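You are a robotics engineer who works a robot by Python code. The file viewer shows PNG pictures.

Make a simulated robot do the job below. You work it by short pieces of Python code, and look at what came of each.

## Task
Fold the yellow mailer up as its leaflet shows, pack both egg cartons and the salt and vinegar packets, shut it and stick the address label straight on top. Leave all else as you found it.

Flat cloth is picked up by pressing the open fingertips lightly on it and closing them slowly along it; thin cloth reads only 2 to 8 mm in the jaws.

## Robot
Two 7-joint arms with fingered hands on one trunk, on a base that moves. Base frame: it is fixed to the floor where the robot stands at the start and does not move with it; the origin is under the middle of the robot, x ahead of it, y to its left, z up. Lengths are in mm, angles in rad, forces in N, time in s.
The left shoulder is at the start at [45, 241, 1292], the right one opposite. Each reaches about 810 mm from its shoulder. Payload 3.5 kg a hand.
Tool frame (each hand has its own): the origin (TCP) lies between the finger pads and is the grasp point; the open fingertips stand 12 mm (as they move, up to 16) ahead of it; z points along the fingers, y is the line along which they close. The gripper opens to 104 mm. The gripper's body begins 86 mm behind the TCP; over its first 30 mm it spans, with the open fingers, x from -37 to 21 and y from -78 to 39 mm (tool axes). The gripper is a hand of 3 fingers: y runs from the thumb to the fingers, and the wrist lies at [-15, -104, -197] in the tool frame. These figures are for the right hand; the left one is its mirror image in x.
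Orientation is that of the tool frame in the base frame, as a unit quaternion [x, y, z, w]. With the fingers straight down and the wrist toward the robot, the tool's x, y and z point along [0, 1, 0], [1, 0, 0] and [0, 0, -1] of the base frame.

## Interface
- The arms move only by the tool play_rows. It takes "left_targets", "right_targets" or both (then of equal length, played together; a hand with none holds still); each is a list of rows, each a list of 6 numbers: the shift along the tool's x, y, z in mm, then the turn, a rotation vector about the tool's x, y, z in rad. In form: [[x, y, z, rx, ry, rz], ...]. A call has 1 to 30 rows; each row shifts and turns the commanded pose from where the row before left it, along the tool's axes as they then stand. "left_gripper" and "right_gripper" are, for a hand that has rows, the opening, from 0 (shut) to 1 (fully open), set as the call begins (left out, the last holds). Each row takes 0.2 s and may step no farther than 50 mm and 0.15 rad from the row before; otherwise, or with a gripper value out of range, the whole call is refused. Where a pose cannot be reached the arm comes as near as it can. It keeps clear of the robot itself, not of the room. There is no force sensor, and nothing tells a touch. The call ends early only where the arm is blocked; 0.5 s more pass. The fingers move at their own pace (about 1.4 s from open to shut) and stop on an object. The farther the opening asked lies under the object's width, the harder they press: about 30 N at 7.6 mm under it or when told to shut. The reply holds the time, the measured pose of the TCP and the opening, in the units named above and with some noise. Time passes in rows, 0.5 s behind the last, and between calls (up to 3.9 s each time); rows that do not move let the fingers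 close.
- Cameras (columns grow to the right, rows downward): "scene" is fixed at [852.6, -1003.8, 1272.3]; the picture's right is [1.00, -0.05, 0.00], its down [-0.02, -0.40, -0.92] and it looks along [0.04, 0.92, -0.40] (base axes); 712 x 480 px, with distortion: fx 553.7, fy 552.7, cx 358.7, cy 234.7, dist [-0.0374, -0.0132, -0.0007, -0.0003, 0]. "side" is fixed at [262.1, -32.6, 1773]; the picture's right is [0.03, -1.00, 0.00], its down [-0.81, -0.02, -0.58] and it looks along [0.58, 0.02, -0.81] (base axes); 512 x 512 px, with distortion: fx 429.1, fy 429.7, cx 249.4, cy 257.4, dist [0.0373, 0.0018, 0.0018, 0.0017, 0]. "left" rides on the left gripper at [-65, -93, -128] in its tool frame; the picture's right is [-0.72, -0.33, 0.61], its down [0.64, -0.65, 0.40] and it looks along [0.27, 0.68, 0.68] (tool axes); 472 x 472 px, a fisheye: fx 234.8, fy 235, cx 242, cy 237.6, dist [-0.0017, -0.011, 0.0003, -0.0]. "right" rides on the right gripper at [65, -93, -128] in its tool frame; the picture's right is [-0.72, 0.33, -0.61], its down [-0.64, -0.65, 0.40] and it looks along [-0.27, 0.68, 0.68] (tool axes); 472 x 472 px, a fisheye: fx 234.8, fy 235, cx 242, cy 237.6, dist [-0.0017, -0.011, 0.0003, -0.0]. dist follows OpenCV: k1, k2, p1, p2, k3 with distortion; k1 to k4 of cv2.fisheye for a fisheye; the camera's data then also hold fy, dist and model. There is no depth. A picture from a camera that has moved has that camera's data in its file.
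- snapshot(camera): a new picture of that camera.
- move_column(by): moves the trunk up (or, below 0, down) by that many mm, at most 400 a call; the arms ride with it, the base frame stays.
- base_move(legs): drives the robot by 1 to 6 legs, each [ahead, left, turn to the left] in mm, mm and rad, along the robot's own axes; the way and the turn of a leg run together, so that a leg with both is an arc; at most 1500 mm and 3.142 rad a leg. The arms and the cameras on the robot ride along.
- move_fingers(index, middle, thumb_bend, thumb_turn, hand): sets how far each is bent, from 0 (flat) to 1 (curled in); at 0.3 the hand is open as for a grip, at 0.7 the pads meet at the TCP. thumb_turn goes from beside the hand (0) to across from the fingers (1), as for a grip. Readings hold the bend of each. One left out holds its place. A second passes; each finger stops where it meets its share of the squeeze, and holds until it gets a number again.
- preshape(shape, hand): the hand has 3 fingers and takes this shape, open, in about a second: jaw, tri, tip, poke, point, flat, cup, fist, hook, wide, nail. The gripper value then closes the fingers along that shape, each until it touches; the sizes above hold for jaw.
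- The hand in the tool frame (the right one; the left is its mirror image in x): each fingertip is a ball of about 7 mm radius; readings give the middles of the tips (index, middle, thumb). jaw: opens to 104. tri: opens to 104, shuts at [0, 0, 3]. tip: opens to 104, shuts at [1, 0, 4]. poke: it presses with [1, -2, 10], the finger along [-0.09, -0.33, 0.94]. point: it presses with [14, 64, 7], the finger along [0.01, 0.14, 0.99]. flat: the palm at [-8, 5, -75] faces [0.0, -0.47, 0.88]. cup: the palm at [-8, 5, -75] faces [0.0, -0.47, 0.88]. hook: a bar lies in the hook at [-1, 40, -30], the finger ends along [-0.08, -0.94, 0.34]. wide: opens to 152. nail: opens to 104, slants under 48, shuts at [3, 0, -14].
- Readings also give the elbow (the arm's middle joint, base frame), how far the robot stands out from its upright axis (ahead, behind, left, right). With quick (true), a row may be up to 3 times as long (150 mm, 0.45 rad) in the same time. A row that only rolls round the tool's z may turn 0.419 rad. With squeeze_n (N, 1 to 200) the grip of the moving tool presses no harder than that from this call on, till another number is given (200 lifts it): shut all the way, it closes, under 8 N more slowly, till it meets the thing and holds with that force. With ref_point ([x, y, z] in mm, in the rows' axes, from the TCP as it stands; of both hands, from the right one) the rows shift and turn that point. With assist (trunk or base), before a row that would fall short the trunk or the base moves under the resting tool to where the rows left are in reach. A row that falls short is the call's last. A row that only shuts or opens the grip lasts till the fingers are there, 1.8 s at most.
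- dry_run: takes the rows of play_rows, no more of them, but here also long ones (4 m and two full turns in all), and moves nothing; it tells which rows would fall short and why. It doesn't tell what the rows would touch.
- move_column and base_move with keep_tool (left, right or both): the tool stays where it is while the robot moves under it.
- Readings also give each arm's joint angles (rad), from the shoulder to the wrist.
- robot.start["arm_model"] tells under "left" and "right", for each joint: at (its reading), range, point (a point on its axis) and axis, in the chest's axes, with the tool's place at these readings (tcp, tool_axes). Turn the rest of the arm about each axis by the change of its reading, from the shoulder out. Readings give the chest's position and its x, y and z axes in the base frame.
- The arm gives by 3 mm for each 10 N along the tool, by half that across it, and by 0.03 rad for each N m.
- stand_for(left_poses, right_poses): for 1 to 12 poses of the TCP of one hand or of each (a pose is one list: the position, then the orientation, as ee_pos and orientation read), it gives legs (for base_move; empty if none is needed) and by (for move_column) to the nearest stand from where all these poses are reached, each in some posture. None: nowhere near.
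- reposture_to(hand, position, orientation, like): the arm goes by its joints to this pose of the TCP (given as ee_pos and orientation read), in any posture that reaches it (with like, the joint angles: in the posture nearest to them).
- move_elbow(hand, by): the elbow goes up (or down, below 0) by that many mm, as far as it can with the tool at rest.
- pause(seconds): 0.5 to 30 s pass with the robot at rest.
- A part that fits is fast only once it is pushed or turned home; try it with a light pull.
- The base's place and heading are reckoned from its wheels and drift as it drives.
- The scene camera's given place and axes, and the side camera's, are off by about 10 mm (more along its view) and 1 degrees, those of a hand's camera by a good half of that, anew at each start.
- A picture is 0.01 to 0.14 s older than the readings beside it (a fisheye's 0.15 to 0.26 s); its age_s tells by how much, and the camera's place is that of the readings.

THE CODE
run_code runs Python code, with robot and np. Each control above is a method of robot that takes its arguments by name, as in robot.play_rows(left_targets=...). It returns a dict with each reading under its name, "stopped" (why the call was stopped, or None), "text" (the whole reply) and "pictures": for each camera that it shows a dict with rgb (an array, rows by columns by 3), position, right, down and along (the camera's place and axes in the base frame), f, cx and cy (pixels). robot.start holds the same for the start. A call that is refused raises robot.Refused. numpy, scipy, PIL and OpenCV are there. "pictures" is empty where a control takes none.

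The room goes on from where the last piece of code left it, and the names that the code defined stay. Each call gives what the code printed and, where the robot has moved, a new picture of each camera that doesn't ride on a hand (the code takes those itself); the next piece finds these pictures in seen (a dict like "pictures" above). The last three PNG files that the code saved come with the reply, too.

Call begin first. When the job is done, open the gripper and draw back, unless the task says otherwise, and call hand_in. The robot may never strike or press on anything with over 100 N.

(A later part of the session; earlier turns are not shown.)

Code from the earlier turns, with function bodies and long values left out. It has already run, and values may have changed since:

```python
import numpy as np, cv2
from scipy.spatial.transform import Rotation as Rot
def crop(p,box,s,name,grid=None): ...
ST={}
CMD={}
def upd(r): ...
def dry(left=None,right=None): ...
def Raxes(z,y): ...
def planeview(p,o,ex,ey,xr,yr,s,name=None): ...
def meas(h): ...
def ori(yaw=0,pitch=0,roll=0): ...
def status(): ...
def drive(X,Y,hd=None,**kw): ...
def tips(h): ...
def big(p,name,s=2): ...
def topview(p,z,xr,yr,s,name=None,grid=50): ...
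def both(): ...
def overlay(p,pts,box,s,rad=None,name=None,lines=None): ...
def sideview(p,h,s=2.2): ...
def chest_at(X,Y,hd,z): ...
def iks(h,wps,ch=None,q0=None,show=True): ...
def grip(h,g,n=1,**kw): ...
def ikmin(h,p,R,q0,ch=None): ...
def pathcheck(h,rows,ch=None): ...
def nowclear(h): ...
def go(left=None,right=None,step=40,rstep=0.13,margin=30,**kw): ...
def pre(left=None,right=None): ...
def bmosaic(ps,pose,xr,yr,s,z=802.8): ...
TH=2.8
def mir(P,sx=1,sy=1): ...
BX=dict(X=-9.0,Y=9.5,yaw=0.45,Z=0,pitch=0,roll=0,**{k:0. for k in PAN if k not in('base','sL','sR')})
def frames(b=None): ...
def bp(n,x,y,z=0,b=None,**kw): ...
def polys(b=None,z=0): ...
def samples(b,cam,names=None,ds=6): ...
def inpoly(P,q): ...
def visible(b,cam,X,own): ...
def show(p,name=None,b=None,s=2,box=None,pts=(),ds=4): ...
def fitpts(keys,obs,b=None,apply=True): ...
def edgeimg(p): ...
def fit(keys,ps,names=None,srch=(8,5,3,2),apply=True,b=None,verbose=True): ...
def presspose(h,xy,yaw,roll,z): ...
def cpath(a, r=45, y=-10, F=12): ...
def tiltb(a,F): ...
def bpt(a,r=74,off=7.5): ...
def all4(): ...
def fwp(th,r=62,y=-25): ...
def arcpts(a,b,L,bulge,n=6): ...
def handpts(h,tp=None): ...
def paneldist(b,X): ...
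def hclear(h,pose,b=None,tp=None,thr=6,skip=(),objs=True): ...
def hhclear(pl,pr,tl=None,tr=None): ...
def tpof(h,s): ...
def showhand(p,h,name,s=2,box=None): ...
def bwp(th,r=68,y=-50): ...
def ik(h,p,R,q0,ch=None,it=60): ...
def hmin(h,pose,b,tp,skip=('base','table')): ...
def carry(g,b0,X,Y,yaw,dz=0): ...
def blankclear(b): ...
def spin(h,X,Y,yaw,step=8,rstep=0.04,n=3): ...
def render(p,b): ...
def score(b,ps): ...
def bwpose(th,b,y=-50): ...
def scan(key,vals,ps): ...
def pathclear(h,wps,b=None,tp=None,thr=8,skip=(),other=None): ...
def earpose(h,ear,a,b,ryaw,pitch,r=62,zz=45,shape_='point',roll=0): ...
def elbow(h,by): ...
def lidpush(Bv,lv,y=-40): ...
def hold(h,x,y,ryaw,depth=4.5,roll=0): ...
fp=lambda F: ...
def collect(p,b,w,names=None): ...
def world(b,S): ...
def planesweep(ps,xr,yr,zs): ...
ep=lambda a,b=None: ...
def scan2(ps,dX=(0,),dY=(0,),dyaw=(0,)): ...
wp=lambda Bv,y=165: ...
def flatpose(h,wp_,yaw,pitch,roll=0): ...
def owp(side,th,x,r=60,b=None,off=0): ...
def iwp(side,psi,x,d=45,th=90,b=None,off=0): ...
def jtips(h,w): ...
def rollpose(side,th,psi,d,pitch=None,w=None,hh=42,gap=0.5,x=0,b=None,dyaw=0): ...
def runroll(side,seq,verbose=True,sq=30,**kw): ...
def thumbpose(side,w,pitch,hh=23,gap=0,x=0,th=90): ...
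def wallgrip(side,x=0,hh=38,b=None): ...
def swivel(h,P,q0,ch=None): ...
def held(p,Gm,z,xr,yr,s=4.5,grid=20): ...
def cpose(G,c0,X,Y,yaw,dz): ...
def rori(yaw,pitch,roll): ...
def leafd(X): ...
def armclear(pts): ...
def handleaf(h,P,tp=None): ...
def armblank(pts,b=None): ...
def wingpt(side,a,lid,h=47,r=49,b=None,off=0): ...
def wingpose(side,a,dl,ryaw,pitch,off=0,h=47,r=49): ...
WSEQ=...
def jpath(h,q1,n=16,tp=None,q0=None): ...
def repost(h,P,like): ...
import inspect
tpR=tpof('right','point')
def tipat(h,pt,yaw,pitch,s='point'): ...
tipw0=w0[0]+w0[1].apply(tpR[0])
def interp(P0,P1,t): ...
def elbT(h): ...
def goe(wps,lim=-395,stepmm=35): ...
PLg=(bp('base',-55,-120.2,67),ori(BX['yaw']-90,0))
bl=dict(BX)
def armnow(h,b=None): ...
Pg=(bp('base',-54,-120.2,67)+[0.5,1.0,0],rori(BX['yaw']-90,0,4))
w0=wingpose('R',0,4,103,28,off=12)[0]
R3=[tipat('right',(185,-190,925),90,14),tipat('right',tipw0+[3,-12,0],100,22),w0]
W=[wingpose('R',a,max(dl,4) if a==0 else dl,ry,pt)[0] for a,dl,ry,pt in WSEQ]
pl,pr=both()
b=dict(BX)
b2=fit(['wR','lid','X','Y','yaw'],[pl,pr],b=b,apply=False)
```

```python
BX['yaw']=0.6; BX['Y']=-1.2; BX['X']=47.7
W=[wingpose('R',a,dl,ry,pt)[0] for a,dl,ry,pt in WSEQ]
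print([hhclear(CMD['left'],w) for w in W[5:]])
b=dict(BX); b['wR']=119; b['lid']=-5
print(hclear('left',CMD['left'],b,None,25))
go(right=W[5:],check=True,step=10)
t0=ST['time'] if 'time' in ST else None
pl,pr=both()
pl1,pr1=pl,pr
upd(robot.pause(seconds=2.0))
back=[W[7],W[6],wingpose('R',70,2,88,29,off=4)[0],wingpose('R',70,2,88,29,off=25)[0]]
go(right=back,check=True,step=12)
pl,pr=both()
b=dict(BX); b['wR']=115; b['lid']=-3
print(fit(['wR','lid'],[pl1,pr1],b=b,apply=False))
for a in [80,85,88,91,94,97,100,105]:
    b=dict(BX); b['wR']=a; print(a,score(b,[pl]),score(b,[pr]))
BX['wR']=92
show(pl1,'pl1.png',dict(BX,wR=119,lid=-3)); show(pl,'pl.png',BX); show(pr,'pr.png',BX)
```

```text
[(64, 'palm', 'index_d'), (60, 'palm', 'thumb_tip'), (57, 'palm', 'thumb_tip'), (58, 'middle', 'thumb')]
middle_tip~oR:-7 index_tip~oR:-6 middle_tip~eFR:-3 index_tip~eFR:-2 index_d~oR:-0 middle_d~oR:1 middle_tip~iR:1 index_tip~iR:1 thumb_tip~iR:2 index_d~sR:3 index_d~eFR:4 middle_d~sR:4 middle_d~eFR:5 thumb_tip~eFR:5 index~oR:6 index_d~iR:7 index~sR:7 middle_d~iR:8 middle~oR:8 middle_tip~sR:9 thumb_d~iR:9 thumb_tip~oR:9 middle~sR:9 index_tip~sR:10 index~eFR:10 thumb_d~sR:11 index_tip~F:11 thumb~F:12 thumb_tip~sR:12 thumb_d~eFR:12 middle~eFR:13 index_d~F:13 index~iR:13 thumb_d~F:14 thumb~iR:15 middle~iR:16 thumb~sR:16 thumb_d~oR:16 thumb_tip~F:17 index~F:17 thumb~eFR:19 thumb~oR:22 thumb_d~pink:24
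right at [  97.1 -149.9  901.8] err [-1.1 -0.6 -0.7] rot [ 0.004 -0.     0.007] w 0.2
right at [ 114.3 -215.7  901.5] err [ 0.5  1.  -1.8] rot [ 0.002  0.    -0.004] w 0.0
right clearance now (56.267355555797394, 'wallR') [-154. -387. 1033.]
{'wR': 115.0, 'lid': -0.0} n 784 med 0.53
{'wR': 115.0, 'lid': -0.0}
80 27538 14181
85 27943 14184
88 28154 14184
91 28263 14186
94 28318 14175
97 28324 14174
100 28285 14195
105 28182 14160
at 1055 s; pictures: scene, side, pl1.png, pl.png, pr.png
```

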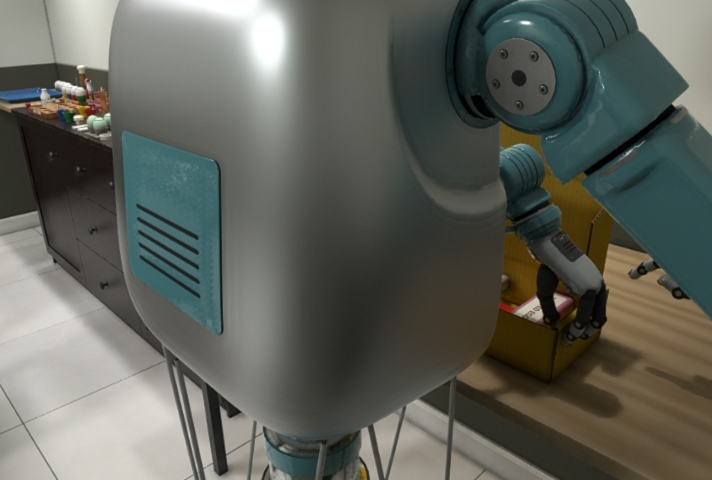

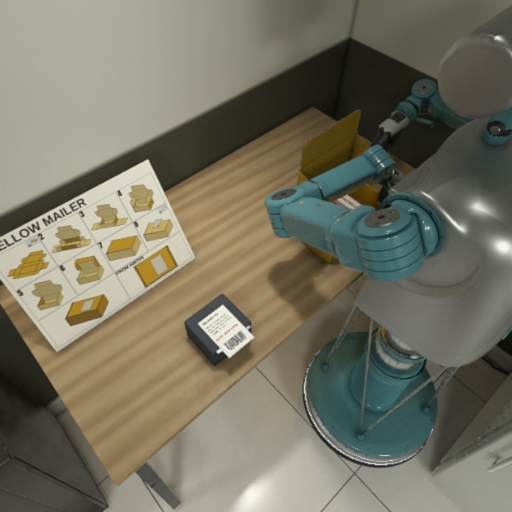

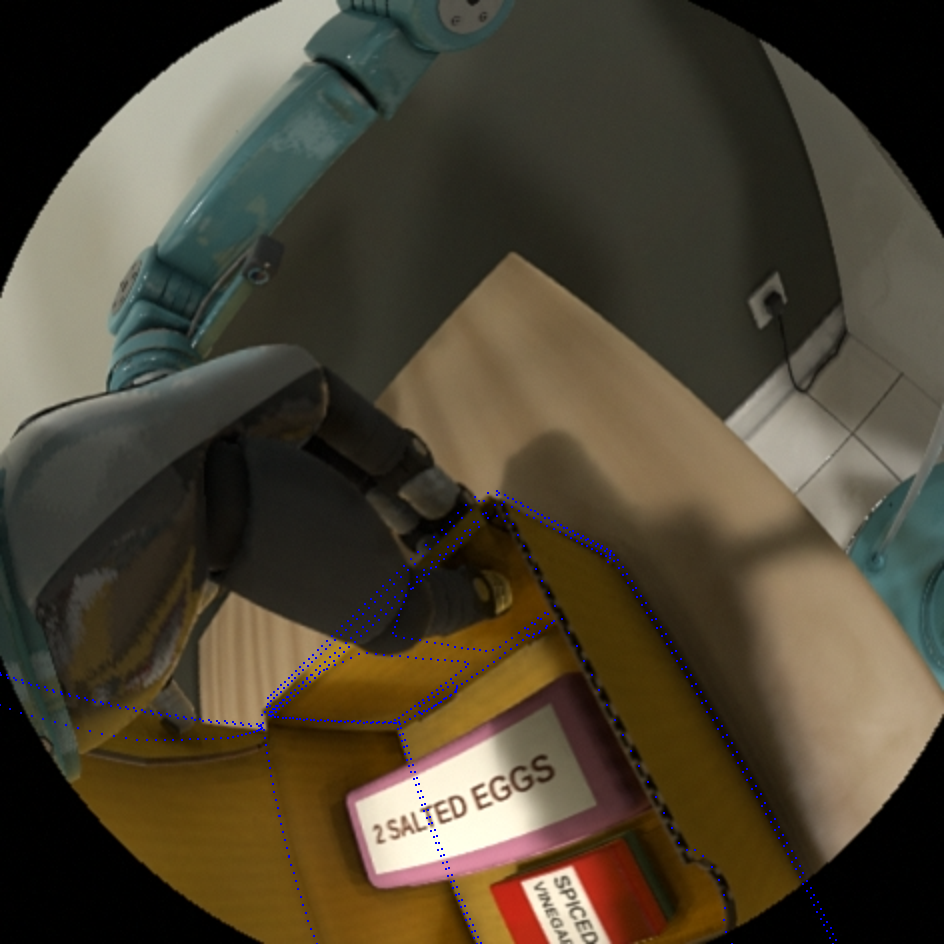

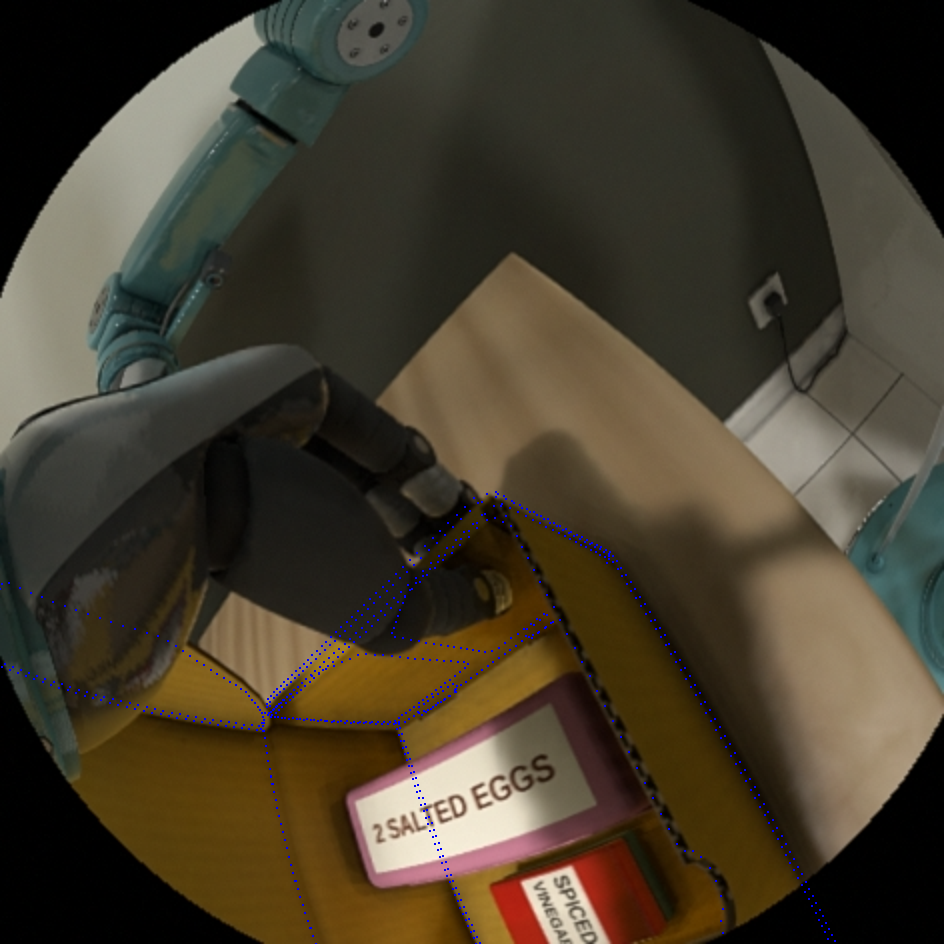

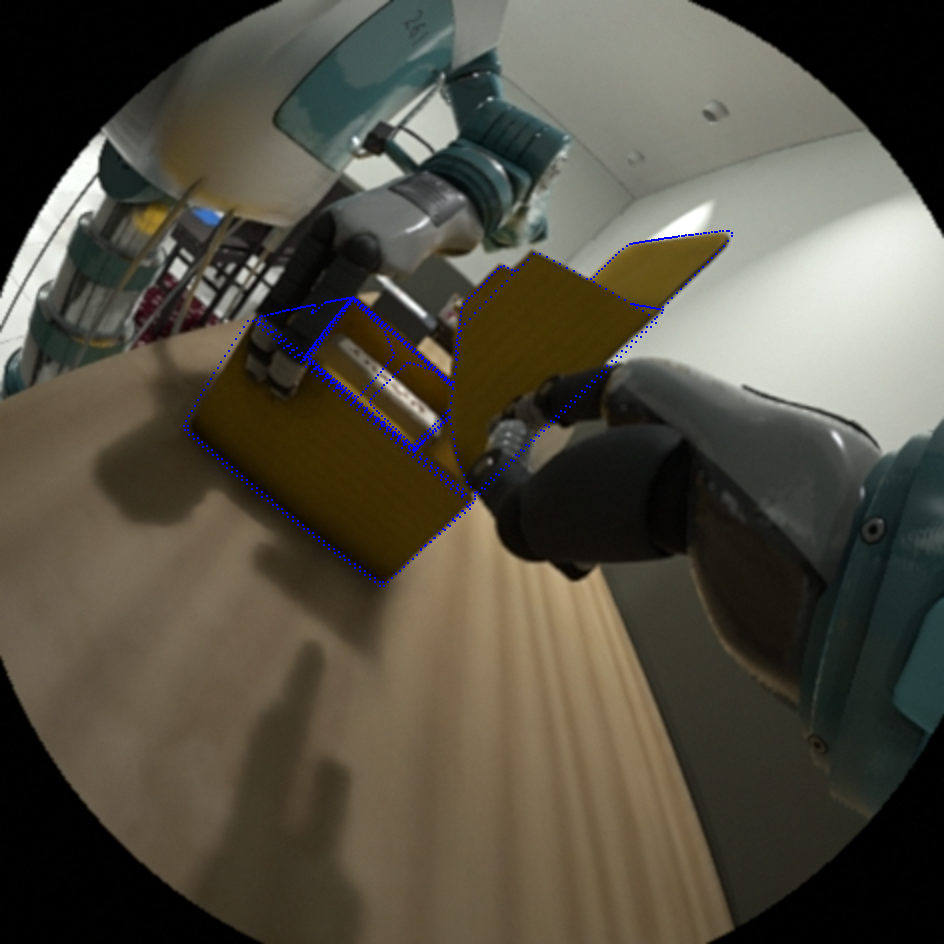

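```python
BX['wR']=95
def tuckframe(b):
    o=bp('tuck',318,0,0,b); er=bp('tuck',319,0,0,b)-o; ey=bp('tuck',318,1,0,b)-o; en=-(bp('tuck',318,0,1,b)-o)
    return o,er,ey,en
def tuckpose(h,th,lam,alpha,flip=False,r=62,y=85,pitch=0,b=None):
    b=dict(b or BX); b['tuck']=th; b['lid']=lam; s=1 if h=='left' else -1
    o,er,ey,en=tuckframe(b)
    P=o+er*r+ey*s*y+en*TH/2
    a=np.radians(alpha); z=-np.cos(a)*er-np.sin(a)*s*ey; yv=-en if flip else en
    R=Raxes(z,yv)*Rot.from_euler('x',pitch,degrees=True)
    return (P-R.apply([0,0,4.0]),R),b
print(tuckframe(BX))
def bestiks(h,wps,ch,seeds):
    best=None
    for q0 in seeds:
        try: rr=iks(h,wps,ch=ch,q0=np.array(q0,float),show=False)
        except Exception as e: print(e); continue
        e=max(r[1] for r in rr)
        if best is None or e<best[0]-0.5: best=(e,rr)
    return best
seeds={'left':[ST['left_joint angles'],[1.0,0.9,-1.3,1.7,2.3,-0.8,-1.5],[0.5,0.5,-0.5,2.0,0.8,-1.4,-0.4]],'right':[ST['right_joint angles'],[0.5,0.5,-0.5,2.0,0.8,-1.4,-0.4]]}
for h in ['left','right']:
  for flip in [False,True]:
    for alpha in [45,60,75]:
        W=[tuckpose(h,th,0,alpha,flip) for th in [0,25,50,75,100]]
        e,rr=bestiks(h,[w[0] for w in W],chest_at(-320,62,0,1237),seeds[h])
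        print(h,flip,alpha,'err',round(e),'q0',rr[0][0].round(1),'q1',rr[-1][0].round(1),'wr',rr[0][2][5].round(),rr[-1][2][5].round(),'|',hclear(h,W[-1][0],W[-1][1],jtips(h,3),8,skip=('tuck',)))
```

```text
(array([ 131.009,   -0.328, 1040.188]), array([-0.012, -0.   ,  1.   ]), array([-0.01,  1.  ,  0.  ]), array([1.   , 0.01 , 0.012]))
left False 45 err 0 q0 [ 1.1  0.7 -0.9  2.1  0.9 -1.2  1.6] q1 [-0.1  0.1 -0.3  1.8 -0.5  0.8  0.6] wr [  49.  237. 1240.] [-41. 236. 915.] | thumb~wL:-0
left False 60 err 0 q0 [ 0.8  0.7 -0.8  2.2  0.9 -1.   1.6] q1 [ 0.1  0.3 -0.4  1.7 -0.4  0.9  0.8] wr [  46.  266. 1196.] [  3. 265. 920.] | thumb~wL:-6 thumb_d~wL:7
left False 75 err 0 q0 [ 0.6  0.7 -0.7  2.1  0.9 -0.7  1.5] q1 [ 0.4  0.6 -0.8  1.6  0.   1.   0.7] wr [  43.  282. 1146.] [ 52. 282. 925.] | thumb~wL:-6 thumb_d~wL:6
left True 45 err 0 q0 [ 1.5  0.3 -1.1  0.9  2.3 -1.9 -2.5] q1 [ 1.2  0.8 -1.7  2.5  0.1 -1.1 -2. ] wr [ 260.  218. 1247.] [ -84.  214. 1121.] | index~wL:-7 index_d~wL:4 middle~wL:7
left True 60 err 0 q0 [ 1.3  0.3 -0.9  1.   2.2 -1.9 -2.6] q1 [ 1.4  0.9 -1.8  2.4  0.3 -0.7 -2.2] wr [ 257.  253. 1208.] [ -46.  250. 1125.] | index~wL:-5 middle~wL:-0 index_d~wL:4
left True 75 err 0 q0 [ 1.5  0.4 -1.7  1.  -0.2  1.6  0. ] q1 [ 1.1  1.  -1.3  2.3 -2.   0.6 -0. ] wr [ 253.  276. 1161.] [   1.  274. 1130.] | middle~wL:-6 index~wL:-6 index_d~wL:5
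right False 45 err 0 q0 [ 0.8  0.9 -0.6  2.1  1.3 -1.1  1.2] q1 [-0.1  0.4 -0.2  1.8 -0.2  1.   0.7] wr [  54. -239. 1240.] [ -36. -240.  915.] | thumb~wR:-4 thumb_d~wR:5
right False 60 err 0 q0 [ 0.6  1.  -0.5  2.1  1.4 -0.9  1.1] q1 [ 0.2  0.8 -0.7  1.7  0.3  1.1  0.5] wr [  52. -268. 1196.] [   8. -268.  920.] | thumb~wR:-8 thumb_d~wR:3
right False 75 err 0 q0 [ 0.5  1.  -0.4  2.   1.6 -0.6  0.9] q1 [ 0.2  0.1  0.3  1.5  2.3 -1.6 -1.6] wr [  48. -284. 1146.] [  58. -284.  925.] | thumb~wR:-9 thumb_d~wR:2
right True 45 err 27 q0 [ 1.6  0.5 -1.3  1.   2.4 -2.  -2.7] q1 [ 1.1  1.3 -1.5  2.5  0.3 -0.6 -2.3] wr [ 264. -216. 1247.] [ -73. -224. 1117.] | index~wR:-8 index_d~wR:1 middle~wR:6
right True 60 err 73 q0 [ 1.4  0.5 -1.1  0.9  2.4 -2.  -2.8] q1 [ 1.9  1.3 -2.3  2.4  0.9 -0.2 -2.8] wr [ 262. -251. 1208.] [ -40. -254. 1125.] | index~wR:-8 middle~wR:-1 index_d~wR:0
right True 75 err 256 q0 [ 1.2  0.5 -0.9  0.9  2.5 -2.  -2.9] q1 [ 0.4  1.2 -0.6  2.3  1.5 -0.7 -3. ] wr [ 259. -275. 1161.] [ -16. -260. 1132.] | index~wR:-8 middle~wR:-6 index_d~wR:1 middle_d~wR:5
at 1055 s; pictures: none, as the robot has not moved
```

```python
for alpha in [35,40,45,50]:
  for y in [40,55,70]:
    W=[tuckpose('left',th,0,alpha,y=y,r=60) for th in [0,25,50,75,102]]
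    e,rr=bestiks('left',[w[0] for w in W],chest_at(-320,62,0,1237),seeds['left'][:1])
    P=W[-1][0]
    print(alpha,y,'err',round(e),'wr',rr[-1][2][5].round(),'elb',rr[-1][2][3].round(),'cam',(P[0]+P[1].apply([-68,-101,-136])).round(),armclear(rr[-1][2]),'|',hclear('left',P,W[-1][1],jtips('left',3),20,skip=('tuck',)))
```

```text
35 40 err 0 wr [-58. 165. 906.] elb [-109.  420. 1012.] cam [-55.  62. 910.] (48.18475773181544, 'printer') | wrist~oL:9 cam~F:10 wrist~sL:12 wrist~F:13 wrist~eFL:14 wrist~iL:17
35 55 err 0 wr [-58. 180. 906.] elb [-112.  432. 1016.] cam [-55.  77. 910.] (43.829283912250986, 'printer') | cam~F:10
35 70 err 0 wr [-58. 195. 906.] elb [-116.  444. 1021.] cam [-55.  92. 910.] (41.36581998037792, 'label') | cam~F:10 thumb~wL:14 cam~sL:20
40 40 err 0 wr [-47. 179. 908.] elb [ -98.  428. 1025.] cam [-52.  76. 910.] (47.01434025788315, 'printer') | cam~F:9 wrist~oL:18 wrist~sL:19
40 55 err 0 wr [-47. 194. 908.] elb [-101.  440. 1030.] cam [-53.  91. 910.] (44.32897024138023, 'printer') | cam~F:9 cam~sL:19 cam~iL:20
40 70 err 0 wr [-47. 209. 908.] elb [-105.  451. 1035.] cam [-53. 106. 910.] (43.86283971109688, 'printer') | cam~F:9 thumb~wL:10 cam~sL:13 cam~oL:14 cam~eFL:14 cam~iL:14
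45 40 err 0 wr [-34. 191. 909.] elb [ -86.  433. 1040.] cam [-49.  89. 911.] (50.89746272633489, 'printer') | cam~F:7 cam~sL:19 cam~iL:19
45 55 err 0 wr [-34. 206. 909.] elb [ -89.  445. 1045.] cam [-49. 104. 911.] (49.67249644725047, 'printer') | cam~F:7 cam~sL:12 cam~iL:13 cam~eFL:13 cam~oL:13 thumb~wL:17
45 70 err 0 wr [-34. 221. 909.] elb [ -92.  456. 1050.] cam [-49. 119. 911.] (50.47890103028067, 'printer') | thumb~wL:6 cam~F:7 cam~oL:9 cam~sL:10 cam~eFL:11 cam~iL:11
50 40 err 0 wr [-21. 202. 911.] elb [-274.  318.  933.] cam [-44. 101. 911.] (64.79955661474764, 'table') | cam~F:6 cam~sL:11 cam~iL:11 cam~eFL:13 cam~oL:13
50 55 err 0 wr [-21. 217. 911.] elb [-279.  323.  933.] cam [-44. 116. 911.] (64.8800658652566, 'table') | cam~F:6 cam~oL:8 cam~sL:8 cam~iL:9 cam~eFL:9 thumb~wL:12
50 70 err 0 wr [-21. 232. 911.] elb [-282.  329.  934.] cam [-44. 131. 911.] (65.0042146998585, 'table') | thumb~wL:3 cam~oL:9 cam~F:9 cam~sL:10 cam~eFL:12 cam~iL:13
at 1055 s; pictures: none, as the robot has not moved
```

```python
for pitch in [-12,12]:
    W=[tuckpose('left',th,0,42,y=55,r=60,pitch=pitch) for th in [0,25,50,75,100]]
    for stand in [(-291,62),(-320,62),(-330,90)]:
        e,rr=bestiks('left',[w[0] for w in W],chest_at(*stand,0,1237),seeds['left'][:1])
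        P=W[-1][0]
        print(pitch,stand,'err',round(e),'q',rr[0][0].round(1),rr[-1][0].round(1),'wr',rr[0][2][5].round(),rr[-1][2][5].round(),'elb',rr[-1][2][3].round(),'cam',(P[0]+P[1].apply([-68,-101,-136])).round(),armclear(rr[-1][2]),'|',hclear('left',P,W[-1][1],jtips('left',3),20))
```

```text
-12 (-291, 62) err 6 q [ 1.1  0.5 -1.   2.3  0.5 -1.5  1.8] [ 0.8  0.5 -1.8  1.6 -2.1 -1.5  2.5] wr [  10.  182. 1229.] [-23. 181. 877.] elb [ -68.  418. 1020.] cam [-35.  80. 892.] (32.46425126431268, 'table') | cam~F:-15 index_tip~tuck:-0 middle_tip~tuck:0 thumb_tip~tuck:2 index_d~tuck:4 middle_d~tuck:5 index~tuck:8 middle~tuck:10 thumb_d~tuck:11 cam~iL:13 cam~sL:13 wrist~oL:14 wrist~sL:15 cam~oL:16 cam~eFL:16 cam~balut:18 wrist~eFL:18 ring~sL:18 ring~oL:19 thumb~wL:19 thumb~tuck:19
-12 (-320, 62) err 0 q [ 1.1  0.5 -1.   2.2  0.5 -1.4  1.7] [ 0.8  0.5 -1.8  1.5 -2.1 -1.5  2.5] wr [  10.  182. 1229.] [-23. 181. 877.] elb [ -85.  410. 1026.] cam [-35.  80. 892.] (32.462648228080866, 'table') | cam~F:-15 index_tip~tuck:-0 middle_tip~tuck:0 thumb_tip~tuck:2 index_d~tuck:4 middle_d~tuck:5 index~tuck:8 middle~tuck:10 thumb_d~tuck:11 cam~iL:13 cam~sL:13 wrist~oL:14 wrist~sL:15 cam~oL:16 cam~eFL:16 cam~balut:18 wrist~eFL:18 ring~sL:18 ring~oL:19 thumb~wL:19 thumb~tuck:19
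-12 (-330, 90) err 0 q [ 1.1  0.4 -1.   2.1  0.5 -1.4  1.7] [ 0.8  0.4 -1.8  1.5 -2.  -1.5  2.5] wr [  10.  182. 1229.] [-23. 181. 877.] elb [ -87.  412. 1023.] cam [-35.  80. 892.] (32.46270360004178, 'table') | cam~F:-15 index_tip~tuck:-0 middle_tip~tuck:0 thumb_tip~tuck:2 index_d~tuck:4 middle_d~tuck:5 index~tuck:8 middle~tuck:10 thumb_d~tuck:11 cam~iL:13 cam~sL:13 wrist~oL:14 wrist~sL:15 cam~oL:16 cam~eFL:16 cam~balut:18 wrist~eFL:18 ring~sL:18 ring~oL:19 thumb~wL:19 thumb~tuck:19
12 (-291, 62) err 21 q [ 1.2  0.6 -1.   2.   1.2 -1.2  1.5] [ 0.6  0.7 -1.5  2.1 -1.8 -0.9  2.2] wr [  95.  212. 1256.] [-64. 210. 957.] elb [-125.  476. 1020.] cam [-72. 108. 947.] (42.73903566375655, 'label') | index_tip~tuck:-0 middle_tip~tuck:0 thumb_tip~tuck:1 thumb_d~tuck:7 index_d~tuck:8 middle_d~tuck:9 thumb~tuck:11 index~tuck:16 middle~tuck:19
12 (-320, 62) err 0 q [ 1.3  0.6 -1.   1.9  1.2 -1.2  1.4] [ 0.6  0.7 -1.5  2.  -1.8 -0.9  2.3] wr [  95.  212. 1256.] [-64. 210. 957.] elb [-139.  471. 1024.] cam [-72. 108. 947.] (48.65852954137978, 'label') | index_tip~tuck:-0 middle_tip~tuck:0 thumb_tip~tuck:1 thumb_d~tuck:7 index_d~tuck:8 middle_d~tuck:9 thumb~tuck:11 index~tuck:16 middle~tuck:19
12 (-330, 90) err 0 q [ 1.3  0.5 -1.   1.8  1.2 -1.2  1.4] [ 0.6  0.6 -1.5  1.9 -1.8 -0.9  2.2] wr [  95.  212. 1256.] [-64. 210. 957.] elb [-138.  474. 1014.] cam [-72. 108. 947.] (41.2592315394519, 'label') | index_tip~tuck:-0 middle_tip~tuck:0 thumb_tip~tuck:1 thumb_d~tuck:7 index_d~tuck:8 middle_d~tuck:9 thumb~tuck:11 index~tuck:16 middle~tuck:19
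at 1055 s; pictures: none, as the robot has not moved
```

```python
grip('left',0.33,5)
p,R=CMD['left']
Lw=[(p+[0,0,55],R),(np.array([-5,0,940.]),R),(np.array([0,230,960.]),ori(-90,0))]
pathclear('left',Lw[:],tp=tpof('left',0.33),thr=20)
go(left=Lw[:1],check=True,step=20)
go(left=Lw[1:],check=True)
drive(-326,62,0)
status()
pl,pr=both()
fit(['X','Y','yaw','lid','tuck'],[pl,pr])
show(pl,'pl.png',BX); show(pr,'pr.png',BX)
```

```text
left path: [('index_tip~oR', 9.0), ('middle_tip~oR', 9.0), ('index_tip~sR', 11.0), ('middle_tip~sR', 11.0), ('index_tip~eFR', 13.0), ('middle_tip~eFR', 13.0), ('thumb_tip~iR', 15.0), ('thumb_d~F', 16.0)] other hand (82, 'middle', 'index_d')
left at [  -4.7 -119.1  924. ] err [ 0.9  0.1 -0.8] rot [ 0.001 -0.004 -0.004] w 33.2
left at [ -0.9 229.8 960.4] err [-0.9 -0.2  0.4] rot [-0.002  0.001  0.001] w 33.2
t 1062.1 robot -324 65 0.1 chest [-288.   66. 1238.]
left [-36.4 228.4 959.5] z [ 0.  0. -1.] y [ 0. -1.  0.] w 33.2 elb [-152.  579. 1185.] q [1.234, 1.23, -1.426, 2.412, 1.566, -0.911, -0.499]
right [  78.3 -215.   902.2] z [ 0.01  0.49 -0.87] y [0.02 0.87 0.49] w 0.0 elb [-190. -385. 1032.] q [0.335, 0.787, -0.145, 1.443, 1.95, -1.55, -1.518]
{'X': 48.7, 'Y': 1.0, 'yaw': 0.7, 'lid': 5.3, 'tuck': -5.5} n 982 med 0.54
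at 1063 s; pictures: scene, side, pl.png, pr.png
```

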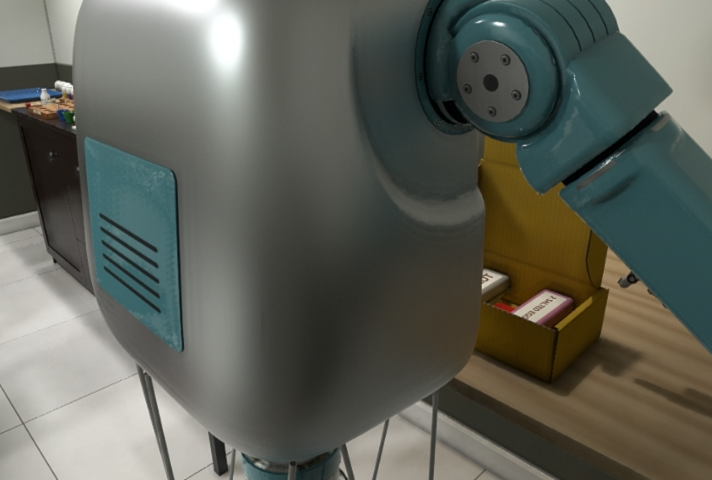

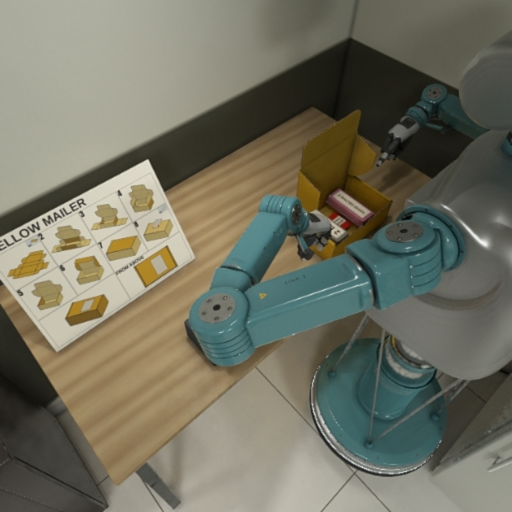

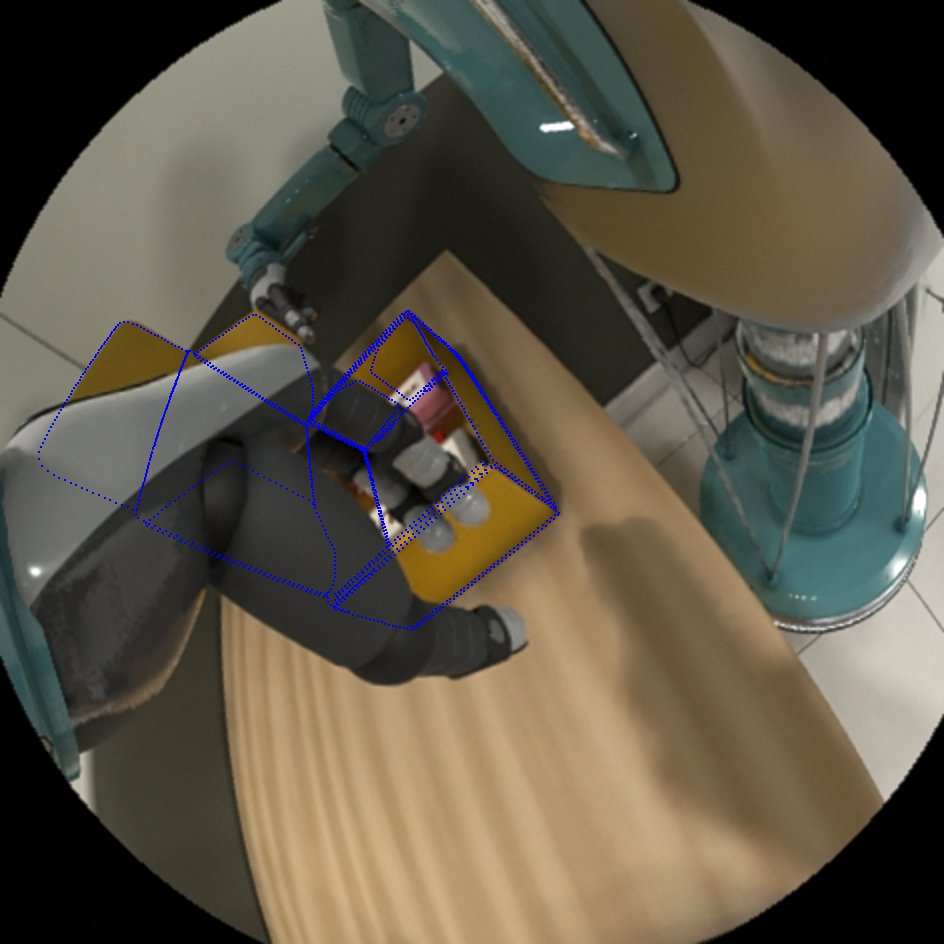

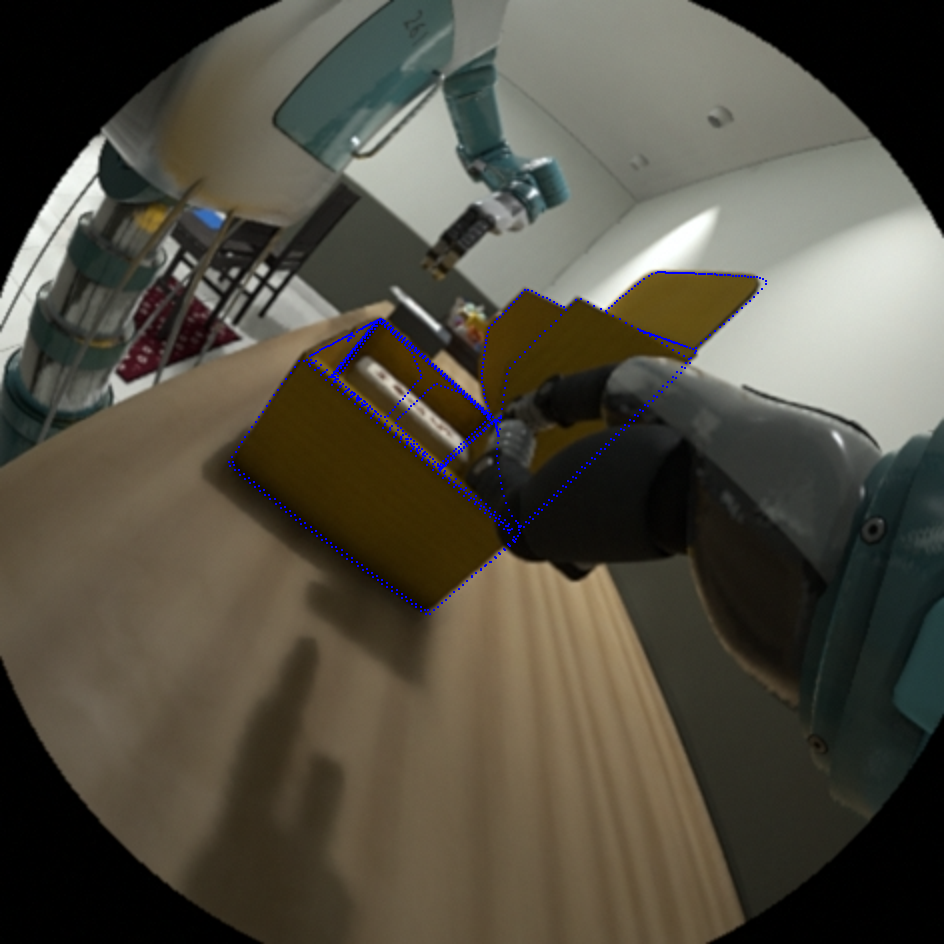

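```python
BX['tuck']=0; BX['lid']=4.0
TK=dict(alpha=42,y=55,r=60,pitch=12)
Pp,_=tuckpose('left',0,BX['lid'],**TK)
er=tuckframe(BX)[1]
Ppre=(Pp[0]+er*42+[0,25,0],Pp[1])
print(Pp[0],Ppre[0],Pp[1].apply([0,0,1]))
Lw=[(np.array([40,230,1000.]),ori(-70,10)),interp((np.array([40,230,1000.]),ori(-70,10)),(np.array([125,200,1140.]),Pp[1]),0.5),(np.array([125,200,1140.]),Pp[1]),Ppre]
pathclear('left',Lw,tp=tpof('left',0.4),thr=35)
_=iks('left',Lw); pre(left=Lw)
Wroll=[tuckpose('left',th,4-th*0.04,**TK)[0] for th in [0,12,25,37,50,62,75,87,98]]
dry(left=Lw+Wroll)
```

```text
[ 133.154   59.654 1103.114] [ 133.081   84.653 1145.114] [-0.199 -0.657 -0.727]
left path: [('middle_tip~tuck', 22.0), ('index_tip~tuck', 28.0), ('middle_d~tuck', 33.0), ('thumb_tip~tuck', 33.0)] other hand (309, 'index_tip', 'index')
left [  40.  230. 1000.] err 0.0 q [ 1.19  1.27 -1.27  2.31  1.58 -0.75 -0.3 ] elb [-162.  586. 1190.] wr [   7.  364. 1176.]
left [  82.  215. 1070.] err 0.0 q [ 1.29  1.19 -1.15  2.2   1.61 -0.85  0.42] elb [-139.  577. 1197.] wr [  40.  365. 1231.]
left [ 125.  200. 1140.] err 0.0 q [ 1.44  1.09 -1.1   2.1   1.57 -1.02  1.18] elb [-108.  562. 1211.] wr [  62.  354. 1289.]
left [ 133.   85. 1145.] err 0.0 q [ 1.54  0.73 -1.2   2.05  1.31 -1.08  1.52] elb [ -27.  488. 1213.] wr [  70.  239. 1295.]
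left ((219.20283288663887, 'printer'), np.float64(6.142778100683621e-13), array([ -30.,  492., 1230.]), array([ 1.61,  0.75, -1.3 ,  2.05,  1.34, -1.02,  1.54]))
every row is in reach
at 1063 s; pictures: scene, side
```

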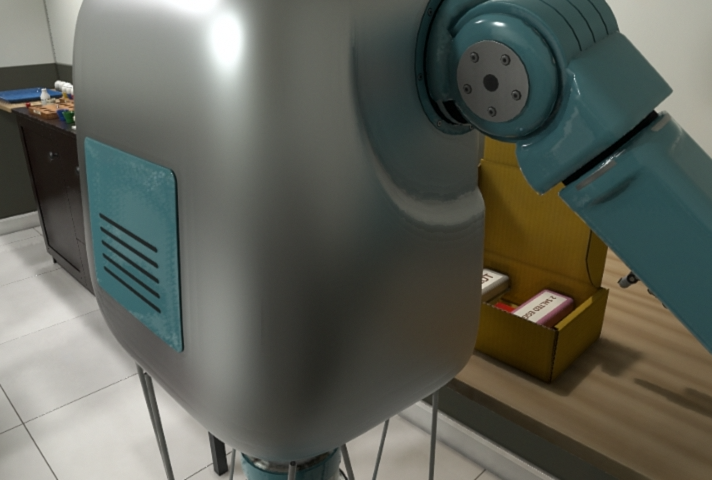

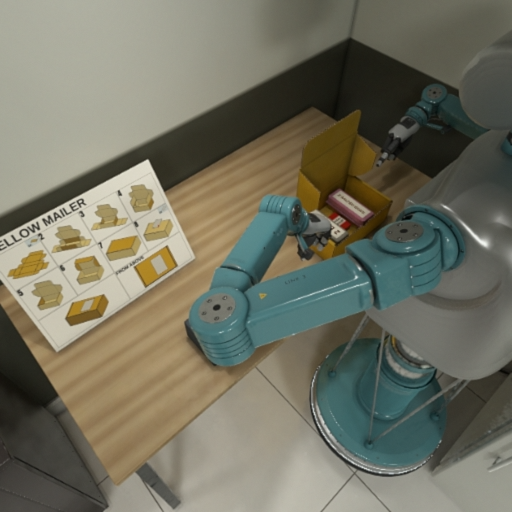

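```python
go(left=Lw,check=True,lg=0.4)
status()
print(dry(left=Wroll))
rr=iks('left',Wroll)
pl,pr=both()
fit(['X','Y','yaw','lid','tuck'],[pl,pr],apply=False)
show(pl,'pl.png',BX); show(pr,'pr.png',BX)
```

```text
left at [ 131.9   85.9 1145.8] err [-1.2  1.2  0.7] rot [ 0.006 -0.001 -0.002] w 39.7
t 1067.1 robot -324 65 0.1 chest [-289.   63. 1238.]
left [ 131.9   85.9 1145.8] z [-0.2  -0.65 -0.73] y [ 0.98 -0.13 -0.15] w 39.7 elb [ -30.  492. 1229.] q [1.602, 0.754, -1.283, 2.054, 1.337, -1.03, 1.525]
right [  78.4 -215.   902.1] z [ 0.01  0.48 -0.87] y [0.02 0.87 0.48] w 0.0 elb [-190. -387. 1032.] q [0.337, 0.785, -0.147, 1.442, 1.948, -1.55, -1.52]
every row is in reach
left fingertips at the last pose, as now bent (base frame): [[1085.0, -209.0, 1063.0], [1085.0, -192.0, 1064.0], [1075.0, -200.0, 1008.0]]
left [ 133.   60. 1103.] err 0.0 q [ 1.49  0.68 -1.29  2.05  1.18 -1.01  1.58] elb [ -21.  473. 1197.] wr [  70.  214. 1252.]
left [ 122.   60. 1102.] err 0.0 q [ 1.39  0.71 -1.25  2.21  0.88 -1.03  1.66] elb [ -31.  480. 1175.] wr [  30.  213. 1236.]
left [ 110.   59. 1098.] err 0.0 q [ 1.23  0.72 -1.21  2.35  0.54 -1.08  1.67] elb [ -44.  482. 1140.] wr [  -9.  213. 1209.]
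left [ 100.   59. 1092.] err 0.0 q [ 1.05  0.71 -1.18  2.44  0.22 -1.08  1.61] elb [ -64.  480. 1101.] wr [ -38.  212. 1178.]
left [  92.   59. 1083.] err 0.0 q [ 0.83  0.7  -1.17  2.47 -0.14 -0.99  1.53] elb [ -97.  479. 1059.] wr [ -62.  212. 1137.]
left [  85.   59. 1073.] err 0.0 q [ 0.63  0.7  -1.14  2.43 -0.49 -0.83  1.5 ] elb [-136.  477. 1027.] wr [ -76.  212. 1095.]
left [  81.   59. 1060.] err 0.0 q [ 0.39  0.65 -1.04  2.34 -0.92 -0.58  1.58] elb [-184.  467.  996.] wr [ -82.  212. 1048.]
left [  79.   59. 1048.] err 0.0 q [ 0.22  0.58 -0.93  2.2  -1.58 -0.4   2.  ] elb [-221.  451.  976.] wr [ -78.  212. 1004.]
left [  80.   59. 1036.] err 0.0 q [ 0.61  0.7  -1.42  2.05 -1.8  -0.84  2.23] elb [-144.  475. 1020.] wr [-66. 212. 964.]
{'X': 49.1, 'Y': 0.4, 'yaw': 0.5, 'lid': 5.3, 'tuck': -1.1} n 1540 med 0.51
at 1068 s; pictures: scene, side, pl.png, pr.png
```

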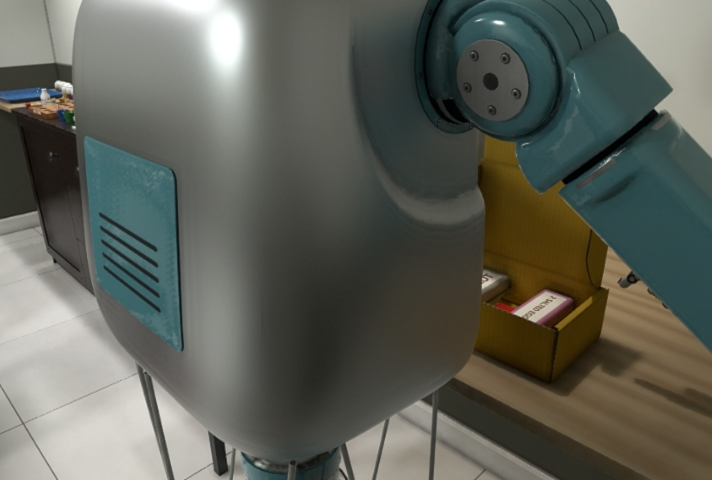

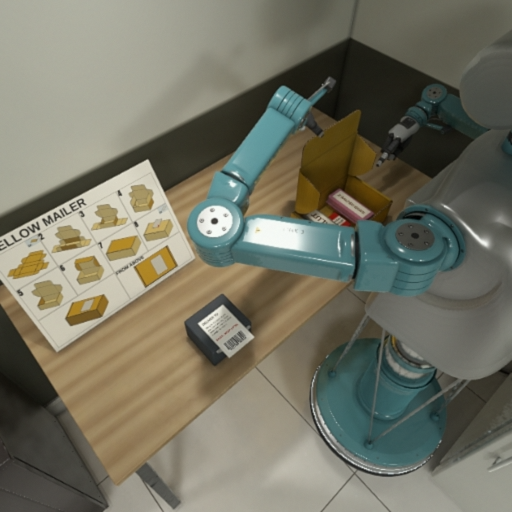

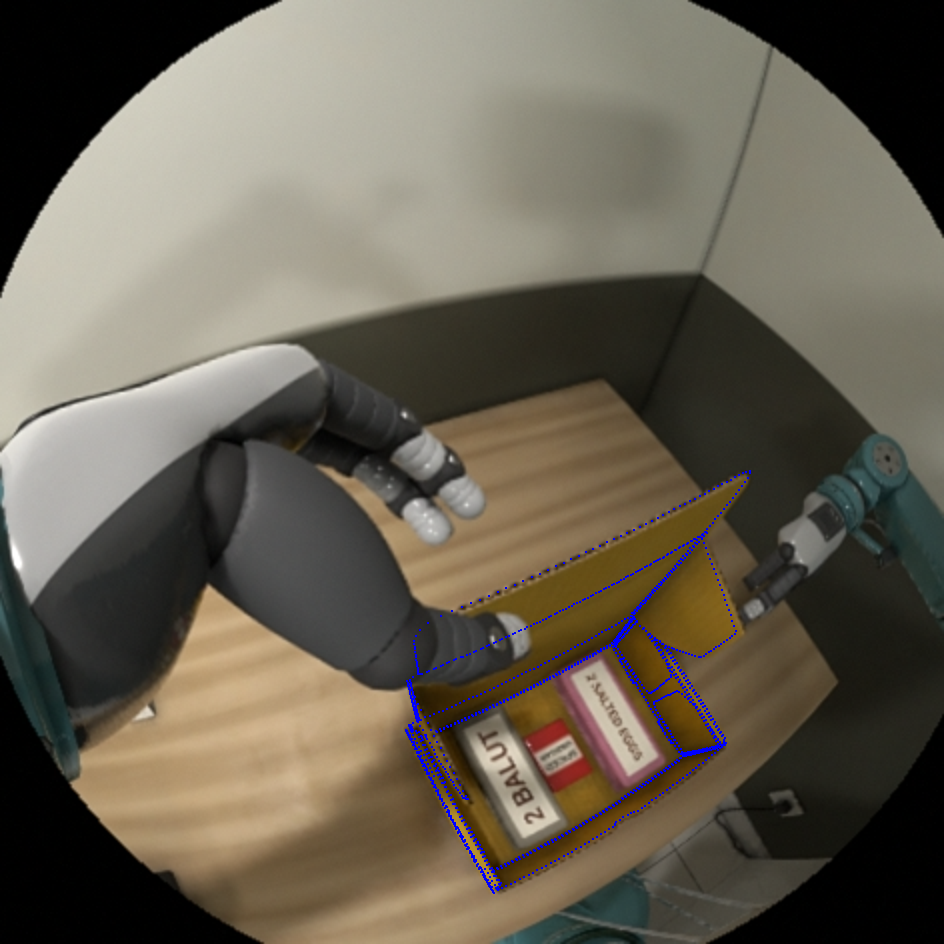

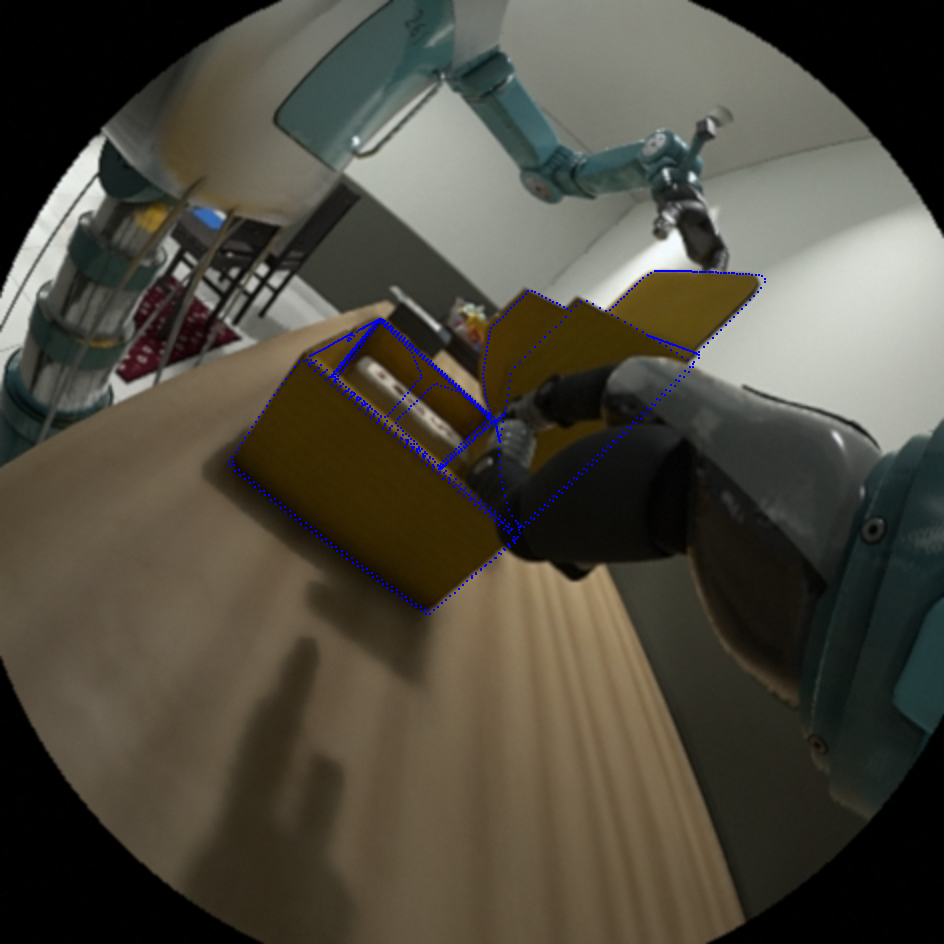

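```python
r_=fit(['X','Y','yaw','lid','tuck','wR','wL','F','B'],[pl,pr],apply=False)
b=dict(BX); b.update(r_)
for a in [82,85,88,91,94,97]:
    print(a,score(dict(b,wR=a),[pl]),score(dict(b,wL=a),[pl]))
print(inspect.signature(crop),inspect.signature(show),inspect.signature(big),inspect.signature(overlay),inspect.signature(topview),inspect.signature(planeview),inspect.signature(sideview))
show(pl,'pl.png',b)
from PIL import Image
im=Image.open('pl.png').crop((380,440,800,920)).resize((840,960),Image.LANCZOS); im.save('c.png')
im=Image.fromarray(pl['rgb']).crop((190,220,400,460)).resize((840,960),Image.LANCZOS); im.save('c0.png')
```

```text
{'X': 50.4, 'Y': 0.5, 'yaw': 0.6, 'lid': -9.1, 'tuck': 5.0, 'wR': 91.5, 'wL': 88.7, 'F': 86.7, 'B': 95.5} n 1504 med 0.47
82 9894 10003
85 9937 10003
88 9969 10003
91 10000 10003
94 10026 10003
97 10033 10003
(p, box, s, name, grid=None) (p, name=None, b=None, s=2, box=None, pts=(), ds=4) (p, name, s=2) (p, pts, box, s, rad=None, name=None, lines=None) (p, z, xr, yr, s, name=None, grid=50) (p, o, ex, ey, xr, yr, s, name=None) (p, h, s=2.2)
at 1068 s; pictures: pl.png, c.png, c0.png
```

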